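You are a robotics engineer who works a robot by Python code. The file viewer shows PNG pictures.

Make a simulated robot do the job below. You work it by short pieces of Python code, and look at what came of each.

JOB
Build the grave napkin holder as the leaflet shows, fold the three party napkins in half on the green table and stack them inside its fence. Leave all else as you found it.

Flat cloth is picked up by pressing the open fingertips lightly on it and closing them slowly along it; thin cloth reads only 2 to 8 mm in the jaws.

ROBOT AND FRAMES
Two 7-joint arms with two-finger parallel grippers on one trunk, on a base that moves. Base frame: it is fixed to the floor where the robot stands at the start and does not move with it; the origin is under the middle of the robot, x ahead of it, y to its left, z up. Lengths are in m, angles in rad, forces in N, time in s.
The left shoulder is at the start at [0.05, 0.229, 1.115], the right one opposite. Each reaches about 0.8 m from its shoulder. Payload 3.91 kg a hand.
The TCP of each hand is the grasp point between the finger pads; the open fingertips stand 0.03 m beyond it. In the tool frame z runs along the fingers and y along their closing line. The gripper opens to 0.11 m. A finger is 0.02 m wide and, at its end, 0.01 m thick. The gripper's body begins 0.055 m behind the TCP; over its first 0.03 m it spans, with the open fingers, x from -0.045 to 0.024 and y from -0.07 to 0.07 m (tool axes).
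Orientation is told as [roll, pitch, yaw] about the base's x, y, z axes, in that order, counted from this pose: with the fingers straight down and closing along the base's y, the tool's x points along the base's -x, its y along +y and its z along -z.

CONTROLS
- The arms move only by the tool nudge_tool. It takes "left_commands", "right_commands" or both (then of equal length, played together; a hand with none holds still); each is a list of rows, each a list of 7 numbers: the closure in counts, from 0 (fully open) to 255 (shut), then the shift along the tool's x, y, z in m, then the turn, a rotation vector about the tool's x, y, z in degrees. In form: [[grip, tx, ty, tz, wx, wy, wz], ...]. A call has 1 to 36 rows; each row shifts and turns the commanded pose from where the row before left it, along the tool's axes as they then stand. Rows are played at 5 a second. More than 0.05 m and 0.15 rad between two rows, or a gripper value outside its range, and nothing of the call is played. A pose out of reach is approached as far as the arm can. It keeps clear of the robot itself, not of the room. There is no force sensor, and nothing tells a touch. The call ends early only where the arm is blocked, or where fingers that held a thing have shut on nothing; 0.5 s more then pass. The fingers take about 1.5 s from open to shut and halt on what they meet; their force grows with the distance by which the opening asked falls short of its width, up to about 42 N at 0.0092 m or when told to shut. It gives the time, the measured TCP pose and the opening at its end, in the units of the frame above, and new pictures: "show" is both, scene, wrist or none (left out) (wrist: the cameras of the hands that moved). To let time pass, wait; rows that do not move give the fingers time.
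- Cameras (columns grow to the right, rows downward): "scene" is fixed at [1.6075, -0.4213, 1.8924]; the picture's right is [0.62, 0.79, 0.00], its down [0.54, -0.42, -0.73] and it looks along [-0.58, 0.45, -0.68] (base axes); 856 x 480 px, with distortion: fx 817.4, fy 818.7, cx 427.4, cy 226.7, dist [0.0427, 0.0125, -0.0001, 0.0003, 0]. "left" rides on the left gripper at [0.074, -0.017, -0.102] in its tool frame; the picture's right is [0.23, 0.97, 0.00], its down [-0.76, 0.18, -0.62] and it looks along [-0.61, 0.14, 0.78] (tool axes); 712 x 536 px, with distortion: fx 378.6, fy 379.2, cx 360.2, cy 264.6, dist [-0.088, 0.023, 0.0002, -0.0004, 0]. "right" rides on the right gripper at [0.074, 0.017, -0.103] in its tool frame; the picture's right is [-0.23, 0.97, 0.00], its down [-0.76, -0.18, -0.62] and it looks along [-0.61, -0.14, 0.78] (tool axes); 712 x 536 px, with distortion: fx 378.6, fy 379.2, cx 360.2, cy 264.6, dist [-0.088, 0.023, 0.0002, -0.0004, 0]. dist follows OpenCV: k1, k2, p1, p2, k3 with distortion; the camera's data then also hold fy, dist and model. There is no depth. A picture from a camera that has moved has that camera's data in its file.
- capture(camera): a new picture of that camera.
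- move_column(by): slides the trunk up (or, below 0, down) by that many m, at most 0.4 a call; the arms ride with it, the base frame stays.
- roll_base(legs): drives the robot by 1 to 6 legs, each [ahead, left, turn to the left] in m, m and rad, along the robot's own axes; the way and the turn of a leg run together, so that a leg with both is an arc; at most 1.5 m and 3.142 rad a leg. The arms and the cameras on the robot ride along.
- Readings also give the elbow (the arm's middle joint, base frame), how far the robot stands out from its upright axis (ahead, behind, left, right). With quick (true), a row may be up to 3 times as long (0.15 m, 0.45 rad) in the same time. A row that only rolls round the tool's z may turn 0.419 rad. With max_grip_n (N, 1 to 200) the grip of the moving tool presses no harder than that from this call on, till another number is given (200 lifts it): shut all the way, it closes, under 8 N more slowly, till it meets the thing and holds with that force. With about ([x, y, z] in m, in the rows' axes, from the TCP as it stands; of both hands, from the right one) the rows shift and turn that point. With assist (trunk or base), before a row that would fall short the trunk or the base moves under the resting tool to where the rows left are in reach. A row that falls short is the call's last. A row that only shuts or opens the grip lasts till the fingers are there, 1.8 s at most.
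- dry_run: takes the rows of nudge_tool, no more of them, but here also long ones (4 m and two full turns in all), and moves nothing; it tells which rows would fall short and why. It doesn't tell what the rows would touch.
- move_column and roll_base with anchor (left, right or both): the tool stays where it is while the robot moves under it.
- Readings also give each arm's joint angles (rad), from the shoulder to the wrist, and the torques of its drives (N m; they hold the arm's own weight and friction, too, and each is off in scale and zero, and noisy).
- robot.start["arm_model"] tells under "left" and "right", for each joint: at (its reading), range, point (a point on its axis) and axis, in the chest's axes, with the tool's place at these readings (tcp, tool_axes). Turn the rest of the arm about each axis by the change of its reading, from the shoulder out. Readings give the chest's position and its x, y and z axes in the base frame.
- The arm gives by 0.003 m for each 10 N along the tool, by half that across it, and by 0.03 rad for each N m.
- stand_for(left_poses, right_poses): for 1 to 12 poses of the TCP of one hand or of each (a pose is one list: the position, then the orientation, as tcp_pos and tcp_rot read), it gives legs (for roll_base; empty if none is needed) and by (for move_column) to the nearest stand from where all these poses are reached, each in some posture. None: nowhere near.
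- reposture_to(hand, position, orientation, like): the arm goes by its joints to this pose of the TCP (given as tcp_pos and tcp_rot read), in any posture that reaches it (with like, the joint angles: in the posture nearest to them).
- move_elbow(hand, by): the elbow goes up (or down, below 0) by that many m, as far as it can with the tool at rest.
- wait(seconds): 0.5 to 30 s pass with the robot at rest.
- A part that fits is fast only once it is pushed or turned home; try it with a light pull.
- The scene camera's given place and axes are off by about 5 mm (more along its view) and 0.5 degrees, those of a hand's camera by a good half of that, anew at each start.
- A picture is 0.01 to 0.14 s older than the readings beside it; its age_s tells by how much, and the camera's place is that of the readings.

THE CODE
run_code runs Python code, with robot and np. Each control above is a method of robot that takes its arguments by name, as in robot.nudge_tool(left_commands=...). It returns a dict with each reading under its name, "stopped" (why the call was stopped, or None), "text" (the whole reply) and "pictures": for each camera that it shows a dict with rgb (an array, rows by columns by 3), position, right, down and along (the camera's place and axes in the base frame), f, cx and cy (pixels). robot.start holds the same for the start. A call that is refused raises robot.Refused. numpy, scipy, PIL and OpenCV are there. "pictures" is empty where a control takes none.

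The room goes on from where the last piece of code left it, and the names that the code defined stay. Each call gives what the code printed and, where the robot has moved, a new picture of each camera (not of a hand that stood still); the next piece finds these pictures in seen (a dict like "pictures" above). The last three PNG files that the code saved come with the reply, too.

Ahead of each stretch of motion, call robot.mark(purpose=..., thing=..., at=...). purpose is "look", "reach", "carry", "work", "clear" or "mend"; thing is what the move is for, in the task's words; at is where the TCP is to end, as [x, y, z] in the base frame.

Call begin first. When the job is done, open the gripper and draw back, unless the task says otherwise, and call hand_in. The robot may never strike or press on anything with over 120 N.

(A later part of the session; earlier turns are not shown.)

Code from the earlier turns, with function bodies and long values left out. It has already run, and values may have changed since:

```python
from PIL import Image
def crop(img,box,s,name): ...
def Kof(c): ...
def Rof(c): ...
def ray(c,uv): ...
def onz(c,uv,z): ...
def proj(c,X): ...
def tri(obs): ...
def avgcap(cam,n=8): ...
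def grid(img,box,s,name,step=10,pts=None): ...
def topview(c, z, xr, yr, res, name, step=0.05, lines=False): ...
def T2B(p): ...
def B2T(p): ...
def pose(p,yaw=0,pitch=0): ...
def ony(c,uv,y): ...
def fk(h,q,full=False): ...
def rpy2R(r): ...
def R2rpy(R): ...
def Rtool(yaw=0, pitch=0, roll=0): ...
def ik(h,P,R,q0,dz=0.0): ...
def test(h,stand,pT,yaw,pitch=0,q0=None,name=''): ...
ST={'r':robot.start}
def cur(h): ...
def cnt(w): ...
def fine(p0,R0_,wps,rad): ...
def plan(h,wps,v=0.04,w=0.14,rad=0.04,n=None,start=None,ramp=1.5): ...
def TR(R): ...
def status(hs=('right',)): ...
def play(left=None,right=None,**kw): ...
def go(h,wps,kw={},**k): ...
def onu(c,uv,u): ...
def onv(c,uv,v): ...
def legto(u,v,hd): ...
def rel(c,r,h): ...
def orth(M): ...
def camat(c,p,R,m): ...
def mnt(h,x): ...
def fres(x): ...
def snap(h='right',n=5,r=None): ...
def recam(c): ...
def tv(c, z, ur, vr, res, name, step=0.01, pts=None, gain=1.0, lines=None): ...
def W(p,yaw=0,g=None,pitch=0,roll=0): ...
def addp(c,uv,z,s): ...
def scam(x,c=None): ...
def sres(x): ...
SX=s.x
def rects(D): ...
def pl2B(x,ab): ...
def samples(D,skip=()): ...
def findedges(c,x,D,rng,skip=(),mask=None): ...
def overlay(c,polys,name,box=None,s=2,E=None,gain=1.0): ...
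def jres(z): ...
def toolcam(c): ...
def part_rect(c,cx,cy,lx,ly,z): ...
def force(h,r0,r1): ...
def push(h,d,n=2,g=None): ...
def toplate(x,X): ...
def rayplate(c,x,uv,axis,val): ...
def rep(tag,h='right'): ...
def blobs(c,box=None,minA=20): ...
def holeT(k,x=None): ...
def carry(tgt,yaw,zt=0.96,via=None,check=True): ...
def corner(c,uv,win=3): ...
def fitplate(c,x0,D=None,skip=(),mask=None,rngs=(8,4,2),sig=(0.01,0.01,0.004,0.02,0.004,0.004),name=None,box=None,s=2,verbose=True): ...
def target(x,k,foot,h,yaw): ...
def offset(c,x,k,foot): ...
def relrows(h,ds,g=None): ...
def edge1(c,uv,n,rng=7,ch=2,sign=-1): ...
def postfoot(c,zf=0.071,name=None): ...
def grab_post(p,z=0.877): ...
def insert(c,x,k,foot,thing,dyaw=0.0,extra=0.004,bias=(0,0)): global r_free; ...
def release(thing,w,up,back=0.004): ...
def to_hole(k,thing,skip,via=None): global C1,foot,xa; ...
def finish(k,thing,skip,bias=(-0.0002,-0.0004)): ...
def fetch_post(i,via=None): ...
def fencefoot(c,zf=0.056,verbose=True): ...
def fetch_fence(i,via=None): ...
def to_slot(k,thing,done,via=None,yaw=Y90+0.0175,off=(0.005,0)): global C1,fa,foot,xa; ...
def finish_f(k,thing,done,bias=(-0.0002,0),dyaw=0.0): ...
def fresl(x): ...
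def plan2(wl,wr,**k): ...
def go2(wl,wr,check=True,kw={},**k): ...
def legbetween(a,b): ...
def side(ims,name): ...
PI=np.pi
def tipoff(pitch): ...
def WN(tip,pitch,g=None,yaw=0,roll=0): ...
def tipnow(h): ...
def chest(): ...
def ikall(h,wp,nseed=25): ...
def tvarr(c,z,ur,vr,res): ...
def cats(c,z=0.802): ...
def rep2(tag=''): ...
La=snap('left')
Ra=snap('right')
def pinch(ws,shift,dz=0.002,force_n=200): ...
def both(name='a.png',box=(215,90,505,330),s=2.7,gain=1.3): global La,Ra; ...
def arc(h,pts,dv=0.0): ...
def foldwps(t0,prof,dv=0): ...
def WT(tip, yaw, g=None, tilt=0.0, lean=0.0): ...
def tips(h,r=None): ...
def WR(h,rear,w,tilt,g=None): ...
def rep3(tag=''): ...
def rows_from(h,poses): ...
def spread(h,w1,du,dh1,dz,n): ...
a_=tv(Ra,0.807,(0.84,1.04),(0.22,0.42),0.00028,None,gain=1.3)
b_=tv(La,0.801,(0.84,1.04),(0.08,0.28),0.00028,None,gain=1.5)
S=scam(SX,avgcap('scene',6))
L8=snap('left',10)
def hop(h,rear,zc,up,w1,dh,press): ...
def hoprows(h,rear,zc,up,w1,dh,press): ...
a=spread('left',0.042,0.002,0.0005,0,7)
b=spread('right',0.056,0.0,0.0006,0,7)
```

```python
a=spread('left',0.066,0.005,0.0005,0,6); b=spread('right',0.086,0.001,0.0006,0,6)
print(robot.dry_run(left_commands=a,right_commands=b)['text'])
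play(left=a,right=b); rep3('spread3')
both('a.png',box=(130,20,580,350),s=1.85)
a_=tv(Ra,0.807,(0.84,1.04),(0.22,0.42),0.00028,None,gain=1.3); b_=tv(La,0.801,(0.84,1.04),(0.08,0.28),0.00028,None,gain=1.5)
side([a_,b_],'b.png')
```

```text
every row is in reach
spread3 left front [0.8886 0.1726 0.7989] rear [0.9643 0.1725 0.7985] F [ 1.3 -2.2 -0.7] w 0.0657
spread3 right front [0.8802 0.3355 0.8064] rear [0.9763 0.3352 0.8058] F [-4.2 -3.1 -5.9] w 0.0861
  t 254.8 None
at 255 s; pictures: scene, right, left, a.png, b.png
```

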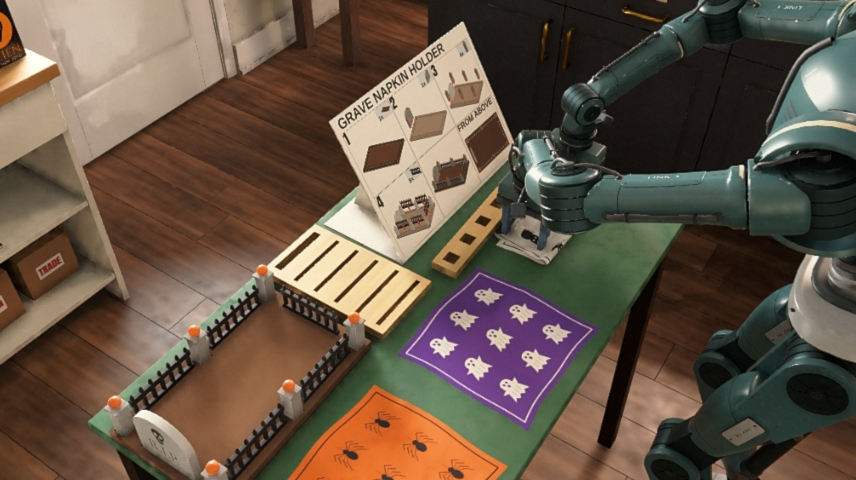

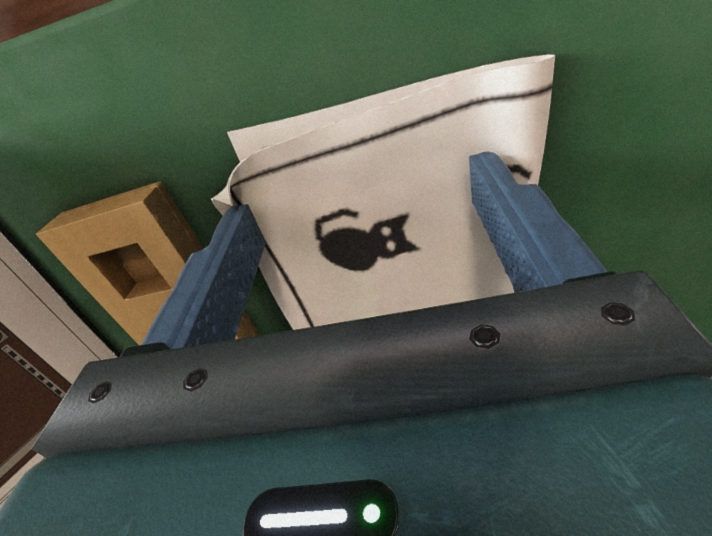

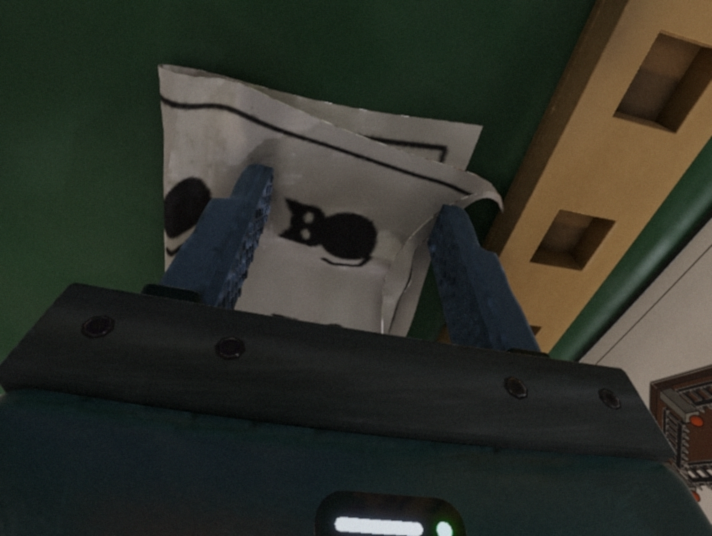

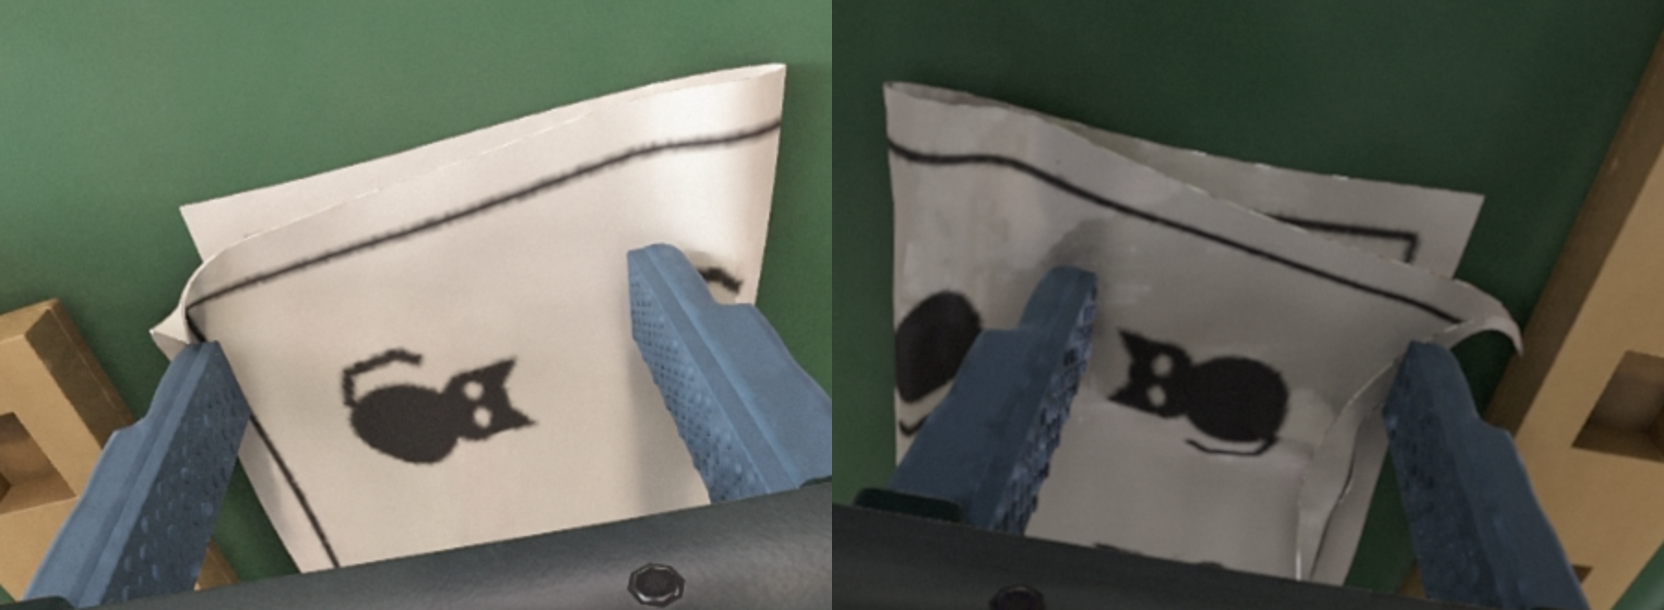

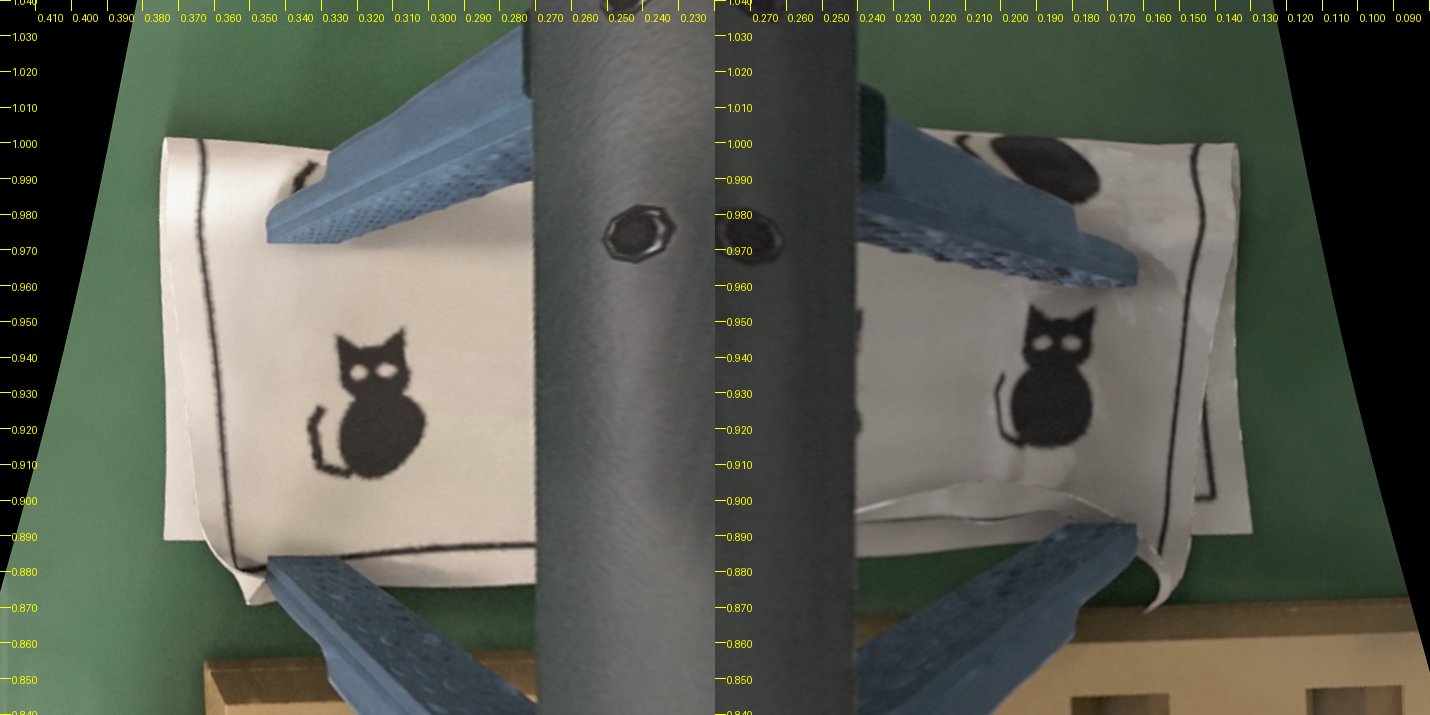

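```python
a=hoprows('left',(0.948,0.203),0.7986,0.024,0.014,0.0005,0.0005)
print(robot.dry_run(left_commands=a)['text'])
a1,a2=a[:5],a[5:]
play(left=a1); rep3('hop')
La=snap('left',5)
Image.fromarray(np.clip(255*(La['rgb']/170.)**(1/1.1),0,255).astype(np.uint8)).crop((150,20,580,350)).resize((1290,990),Image.BICUBIC).save('a.png')
tv(La,0.801,(0.84,1.04),(0.10,0.32),0.00028,'b.png',gain=1.6)
```

```text
every row is in reach
hop left front [0.9232 0.2028 0.8211] rear [0.9474 0.2028 0.8207] F [ 0.4 -0.2  1.5] w 0.0142
hop right front [0.8799 0.335  0.8061] rear [0.976  0.3347 0.8057] F [-2.9 -2.8 -4.7] w 0.0861
  t 256.1 None
at 256 s; pictures: scene, left, a.png, b.png
```

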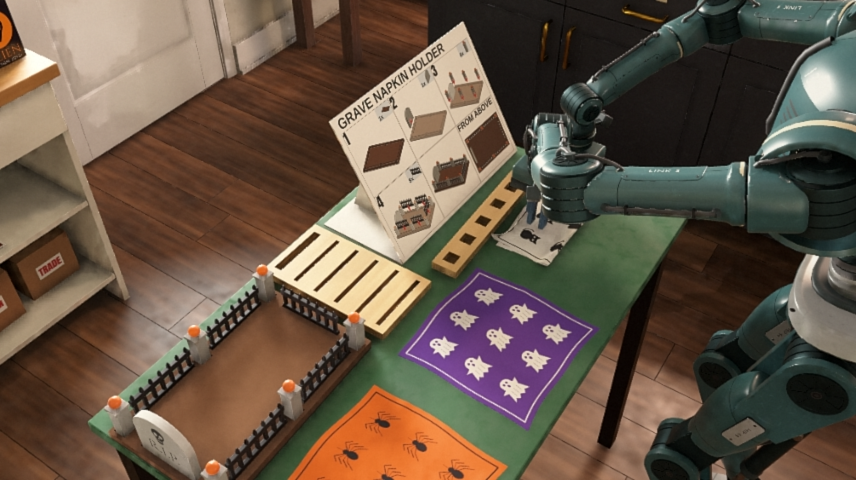

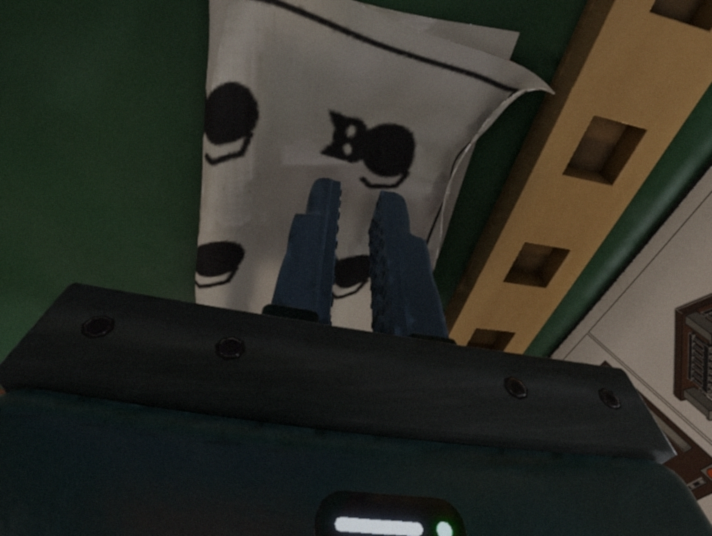

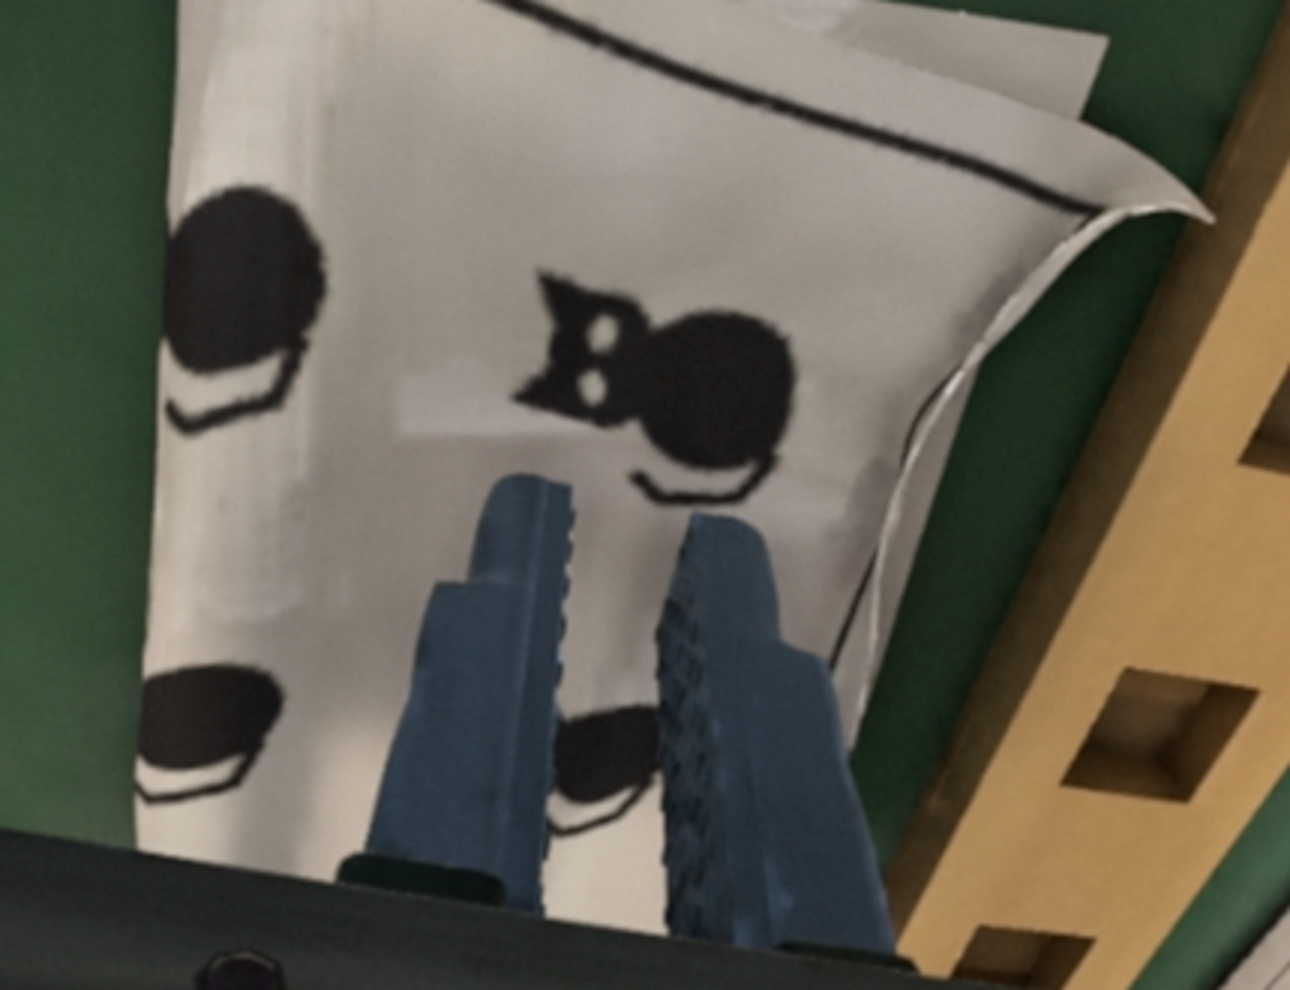

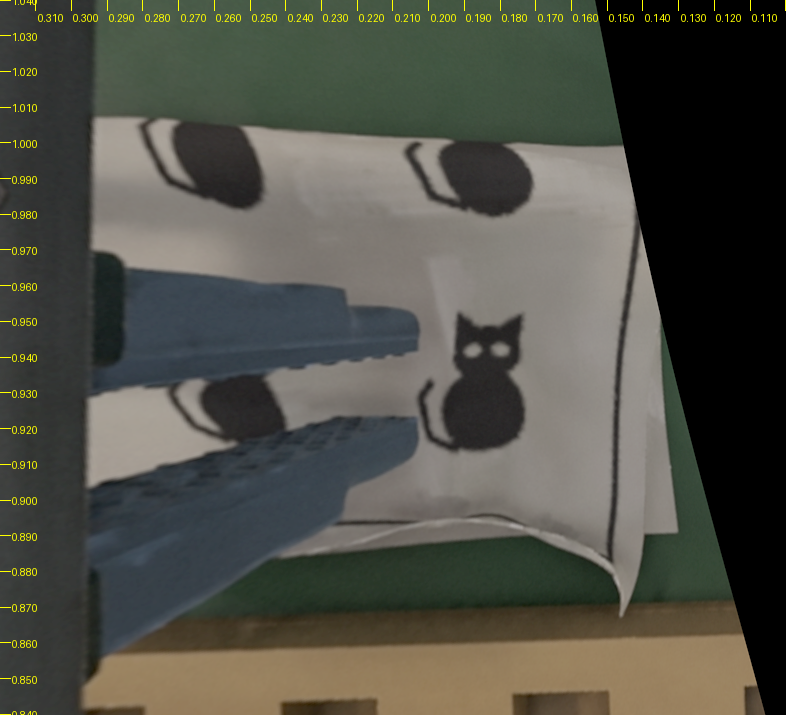

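```python
f,b_=tips('left')
t=-np.arcsin(0.0003/0.024)
pl=[WR('left',(0.950,0.192,0.812),0.014,t),WR('left',(0.952,0.184,0.803),0.014,t),WR('left',(0.952,0.183,0.7982),0.014,t),WR('left',(0.952,0.183,0.7982),0.014,t)]
a=rows_from('left',pl); play(left=a); rep3('down')
ds=[(0.003,0,0),(0.004,0,0),(0.004,0,0),(0.003,0,0),(0,0,0.004),(0,0,0.012),(0,0,0.016),(0,0,0.012)]
a=relrows('left',ds); b=relrows('right',ds)
play(left=a,right=b); rep3('up')
both('a.png',box=(100,0,612,350),s=1.6)
a_=tv(Ra,0.807,(0.84,1.04),(0.20,0.42),0.0003,None,gain=1.3); b_=tv(La,0.801,(0.84,1.04),(0.10,0.32),0.0003,None,gain=1.5)
side([a_,b_],'b.png')
```

```text
down left front [0.9269 0.1824 0.7992] rear [0.9511 0.1824 0.7988] F [ 4.2 -3.8  2.9] w 0.0142
down right front [0.8799 0.3349 0.8061] rear [0.976  0.3346 0.8057] F [-4.8 -2.9 -6.3] w 0.0861
  t 256.9 None
up left front [0.9413 0.1821 0.8432] rear [0.9655 0.182  0.8428] F [-0.2 -0.1 -0.5] w 0.0142
up right front [0.894  0.3358 0.8496] rear [0.9901 0.3354 0.8488] F [-3.5 -2.8 -4. ] w 0.0861
  t 259.1 None
at 259 s; pictures: scene, right, left, a.png, b.png
```

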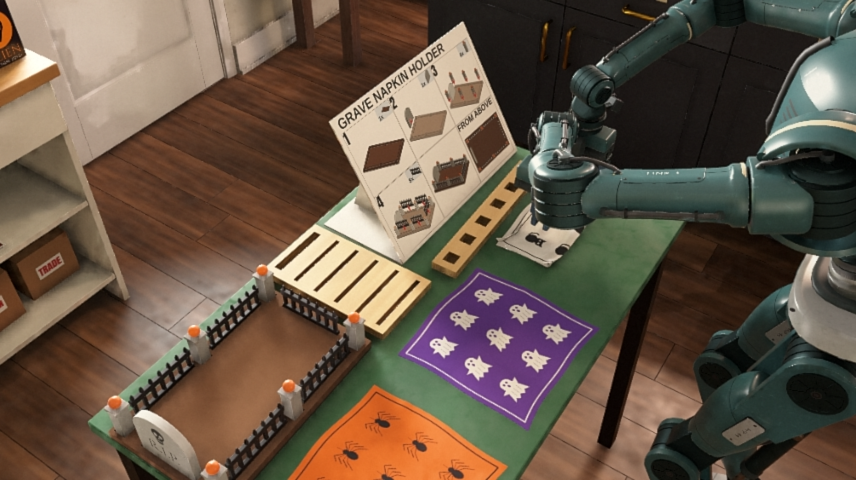

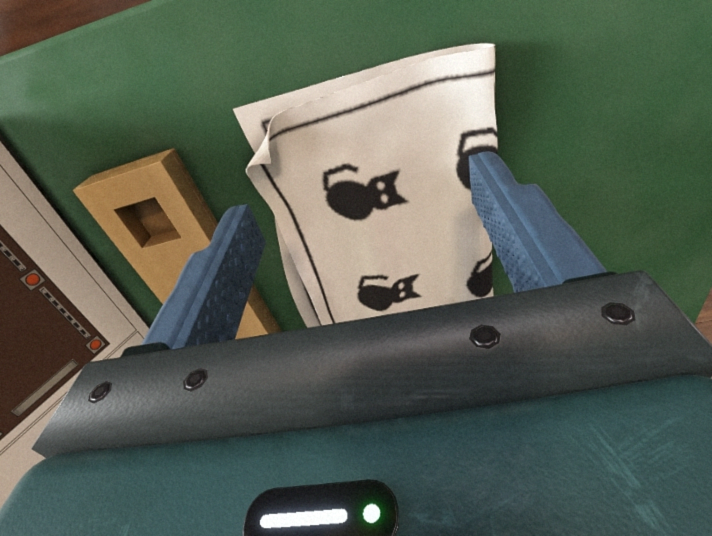

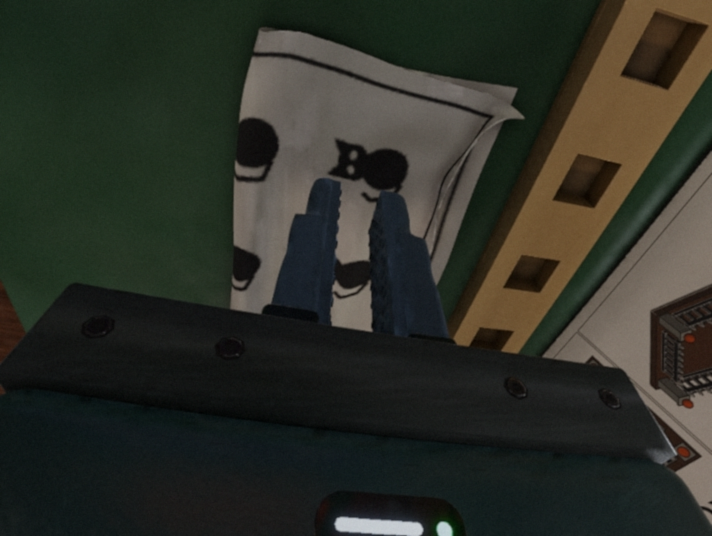

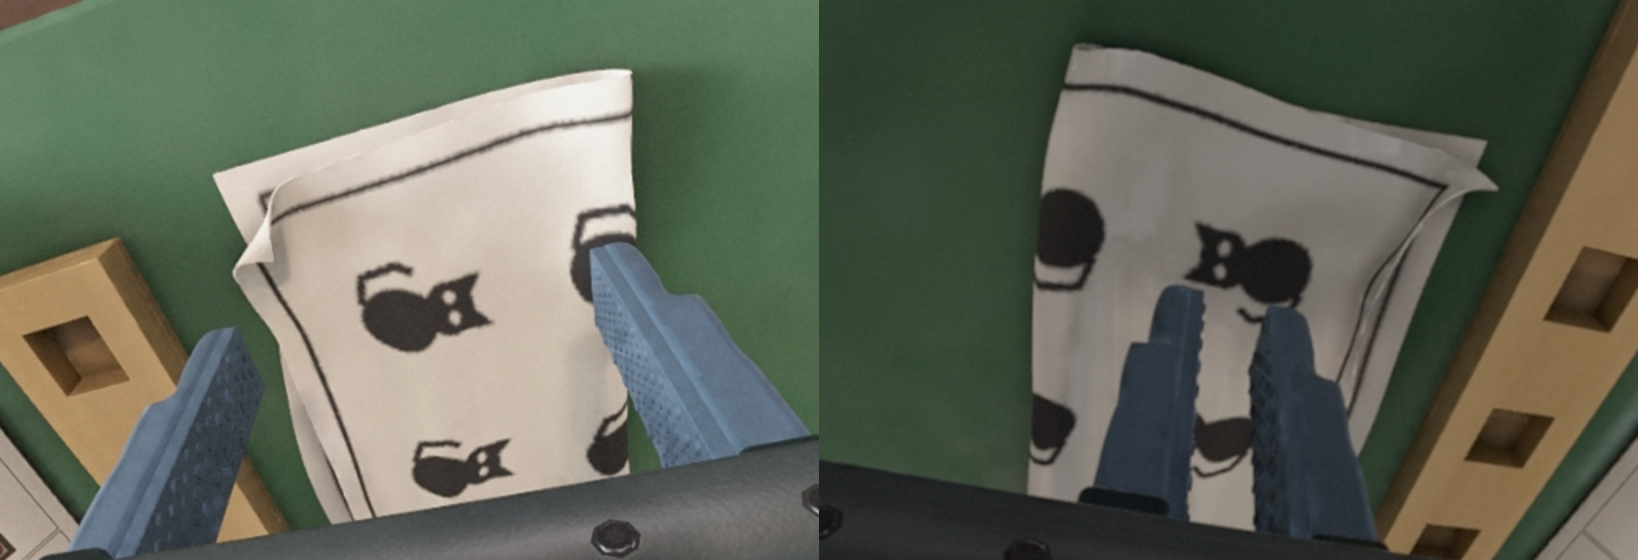

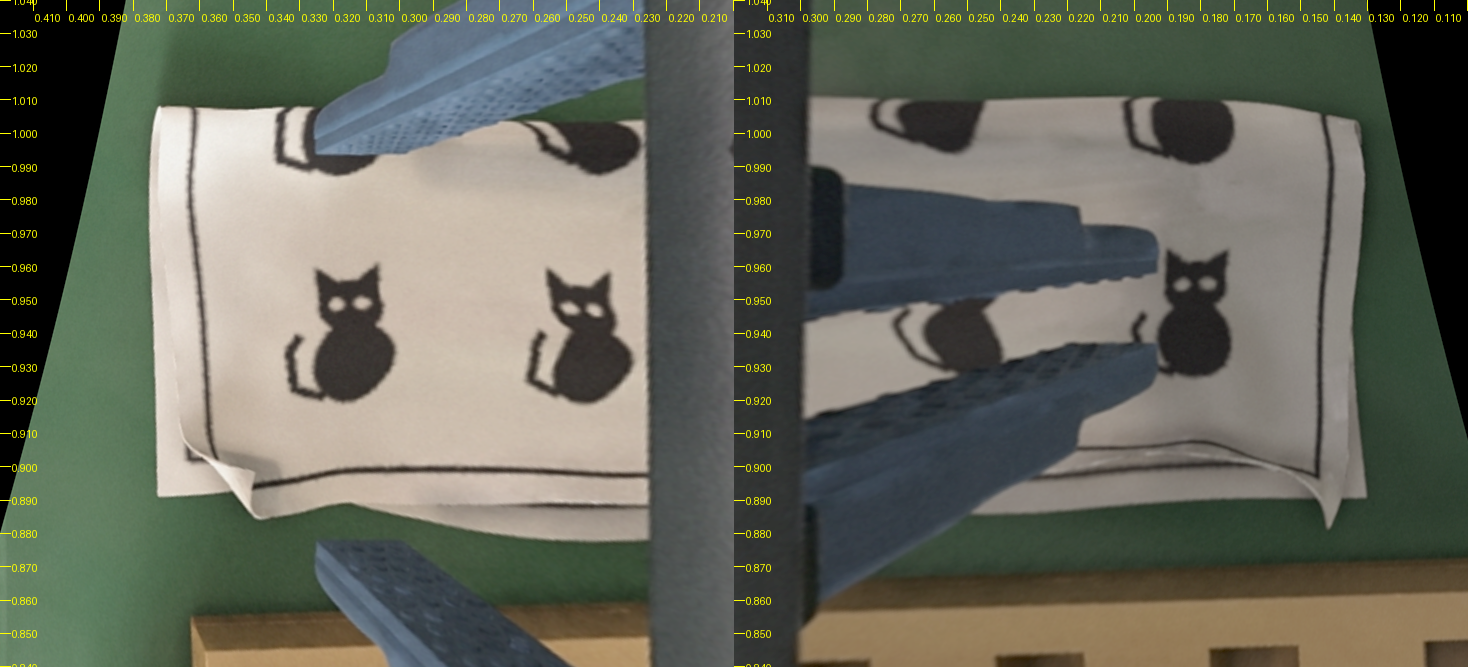

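```python
leg=legto(1.44,-0.068,PI); print(leg)
robot.mark(purpose='reach',thing='purple party napkin',at=list(map(float,T2B([1.02,0.017,0.835]))))
ST['r']=robot.roll_base(legs=[list(map(float,leg))]); status(('left','right'))
both('a.png',box=(0,0,712,400),s=1.15)
a_=tv(Ra,0.805,(0.86,1.18),(-0.14,0.10),0.0004,None,step=0.02,gain=1.3); b_=tv(La,0.798,(0.86,1.18),(-0.24,0.0),0.0004,None,step=0.02,gain=1.5)
side([a_,b_],'b.png')
```

```text
[-0.01568319439519616, 0.3258917712193973, 0.00468487842572074]
left T [ 0.9693 -0.1444  0.8728] rpy [0.019 0.    1.575] w 0.0142 elb [ 1.104 -0.394  1.166] q [1.351, 0.386, -1.815, 1.487, 1.367, -1.225, -0.403] tq [17.26, -1.07, 7.13, 0.02, -0.05, -0.31, 0.07]
right T [0.9565 0.0086 0.8787] rpy [-0.009  0.    -1.569] w 0.0861 elb [1.098 0.252 1.177] q [1.395, 0.354, -1.852, 1.428, 1.44, -1.208, -0.45] tq [17.5, -1.07, 9.45, -0.39, 0.34, -0.13, -0.21]
t 262.6 chest [ 1.4402 -0.0664  1.2346] hd -3.138 stopped None
at 263 s; pictures: scene, right, left, a.png, b.png
```

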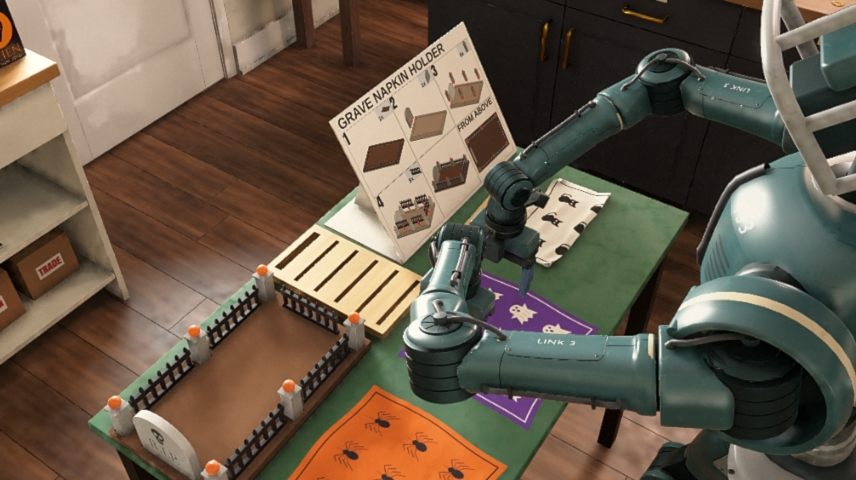

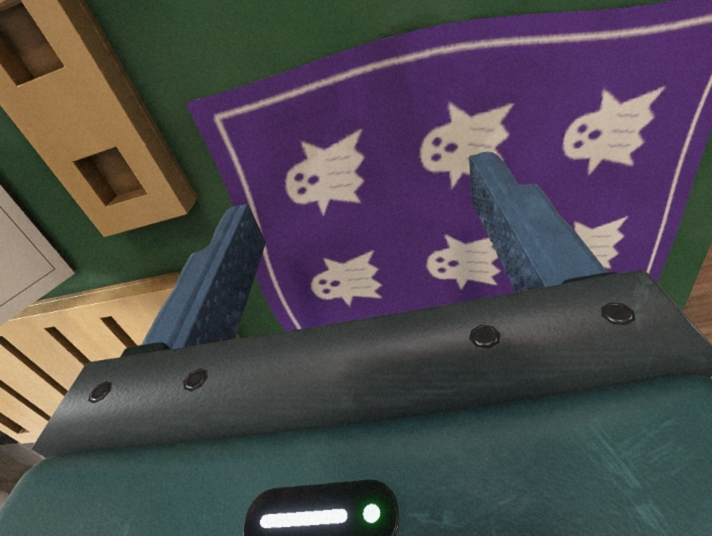

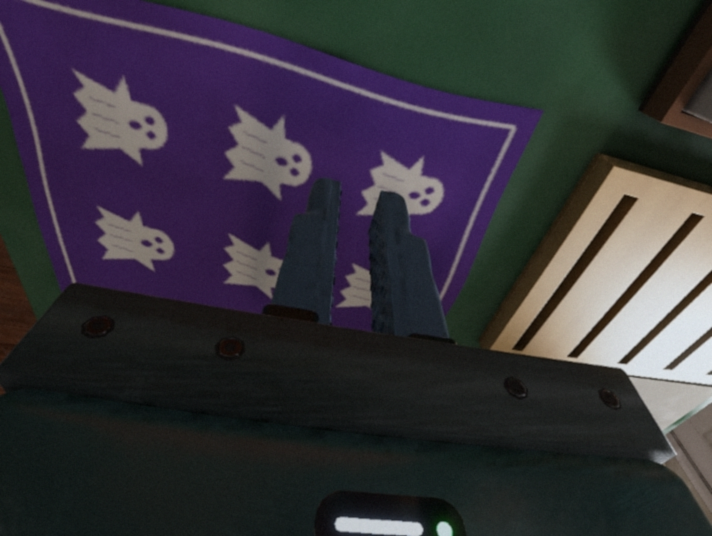

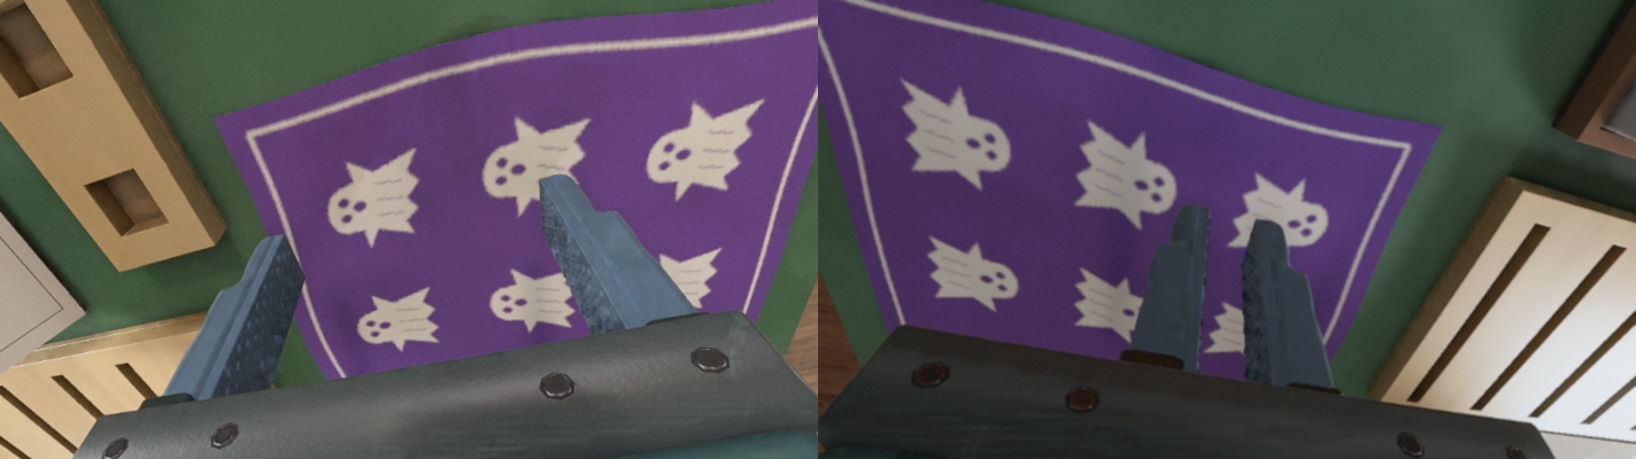

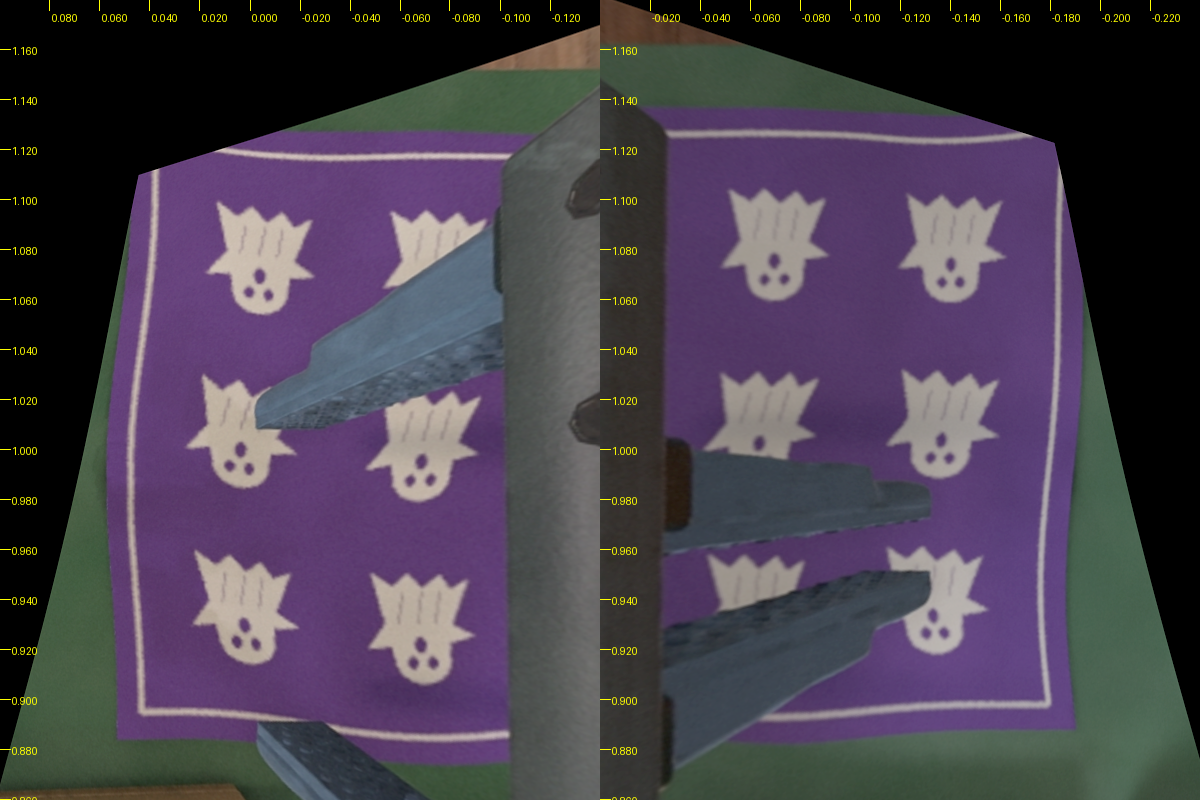

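```python
gp=cnt(0.034)
wl=[WT((1.0115,-0.142,0.825),-PI/2,gp),WT((1.0115,-0.142,0.803),-PI/2,gp)]
wr=[WT((1.0075,0.008,0.832),PI/2,gp),WT((1.0075,0.008,0.810),PI/2,gp)]
a,b=plan2(wl,wr,v=0.02,w=0.1,rad=0.015)
a+=relrows('left',[(0,0,-0.004),(0,0,-0.0035)],g=gp); b+=relrows('right',[(0,0,-0.004),(0,0,-0.0035)],g=gp)
print(len(a),robot.dry_run(left_commands=a,right_commands=b)['text'])
r_free=ST['r']
play(left=a,right=b); rep3('down')
both('a.png',box=(130,20,580,350),s=1.8)
a_=tv(Ra,0.805,(0.92,1.10),(-0.08,0.08),0.00025,None,step=0.01,gain=1.3); b_=tv(La,0.798,(0.92,1.10),(-0.21,-0.05),0.00025,None,step=0.01,gain=1.5)
side([a_,b_],'b.png')
```

```text
7 every row is in reach
down left front [ 0.9896 -0.1421  0.7985] rear [ 1.0339 -0.1419  0.7985] F [ -0.3   1.9 -10.6] w 0.0343
down right front [0.9856 0.0075 0.8054] rear [1.0303 0.0076 0.8054] F [ 0.3 -2.2 -9.5] w 0.0347
  t 264.1 None
at 264 s; pictures: scene, right, left, a.png, b.png
```

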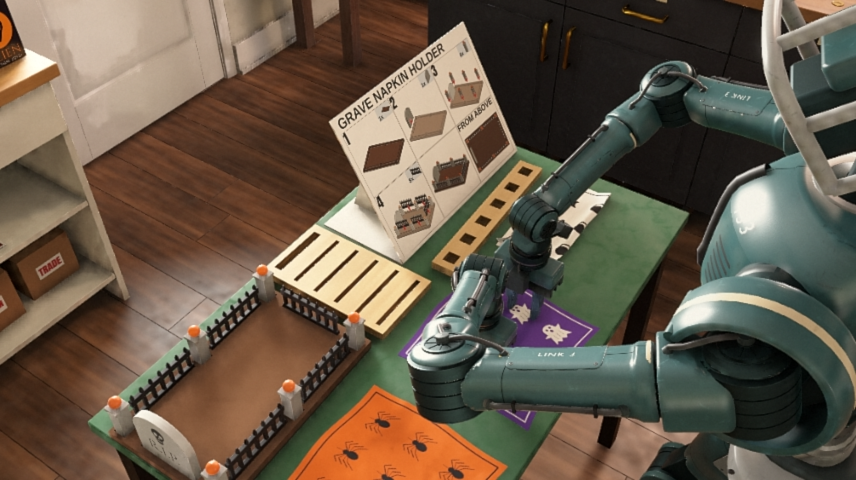

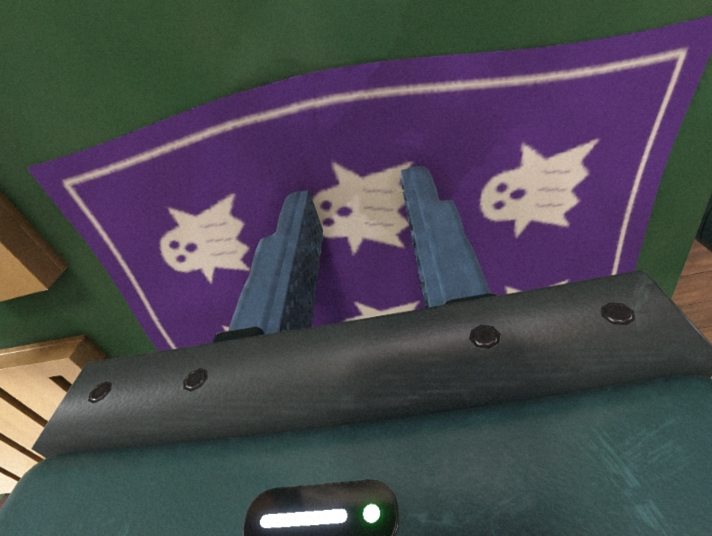

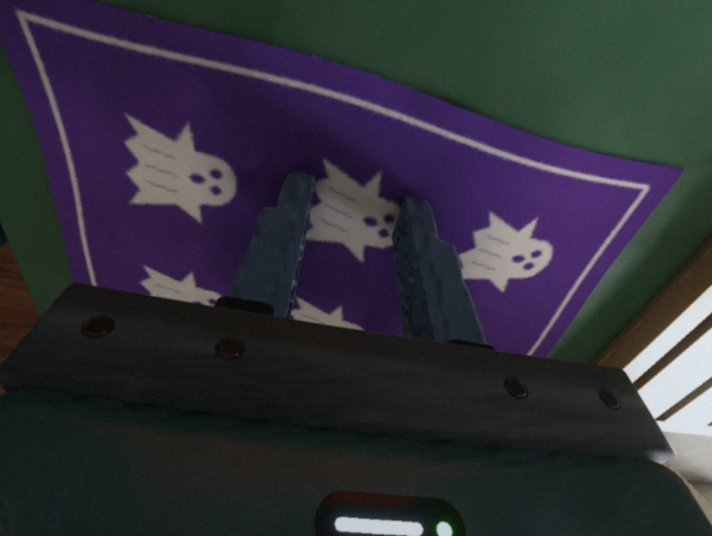

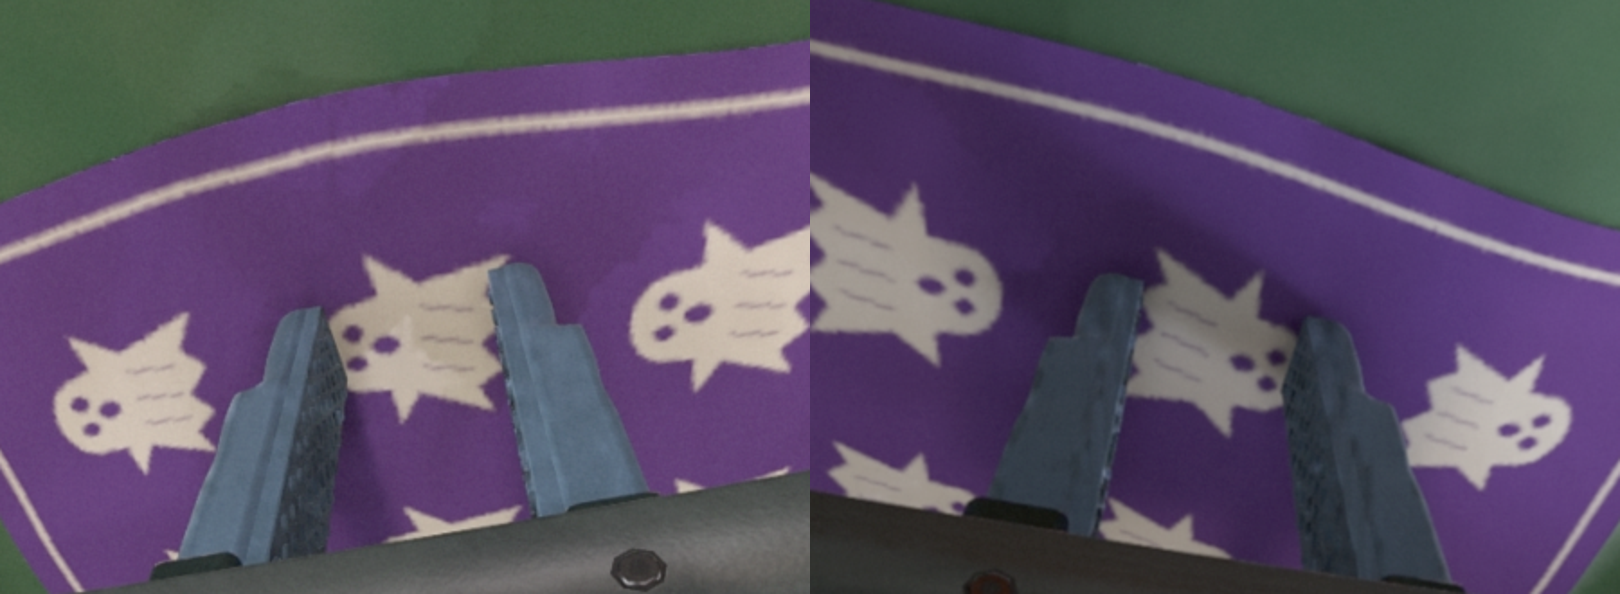

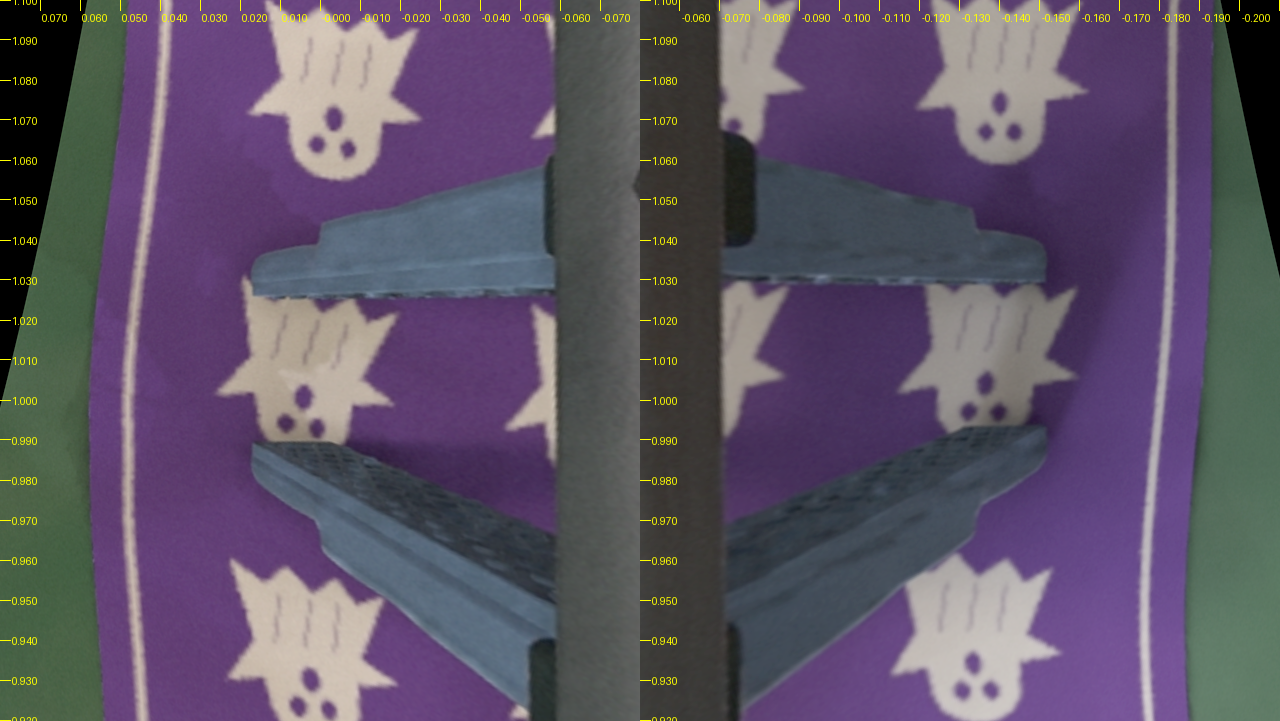

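```python
robot.mark(purpose='work',thing='purple party napkin',at=list(map(float,T2B([1.09,0.008,0.845]))))
def pinch2(ws,dz=0.001):
    a=[];b=[]
    for i,w in enumerate(ws):
        a+=relrows('left',[(0,0,dz if i==0 else 0)],g=cnt(w)); b+=relrows('right',[(0,0,dz if i==0 else 0)],g=cnt(w))
    a+=[[255,0,0,0,0,0,0]]; b+=[[255,0,0,0,0,0,0]]
    play(left=a,right=b); rep3('pinch')
pinch2([0.029,0.024,0.019,0.014,0.009,0.004])
both('a.png',box=(30,0,712,350),s=1.2)
a_=tv(Ra,0.805,(0.88,1.14),(-0.08,0.08),0.0003,None,step=0.01,gain=1.3); b_=tv(La,0.798,(0.88,1.14),(-0.21,-0.05),0.0003,None,step=0.01,gain=1.5)
side([a_,b_],'b.png')
```

```text
pinch left front [ 1.0063 -0.1416  0.7985] rear [ 1.0176 -0.1416  0.7985] F [ 3.3 -3.2 -3. ] w 0.0013
pinch right front [1.0024 0.0077 0.8054] rear [1.0141 0.0077 0.8054] F [ 1.  -1.2 -6. ] w 0.0017
  t 267.1 None
at 267 s; pictures: scene, right, left, a.png, b.png
```

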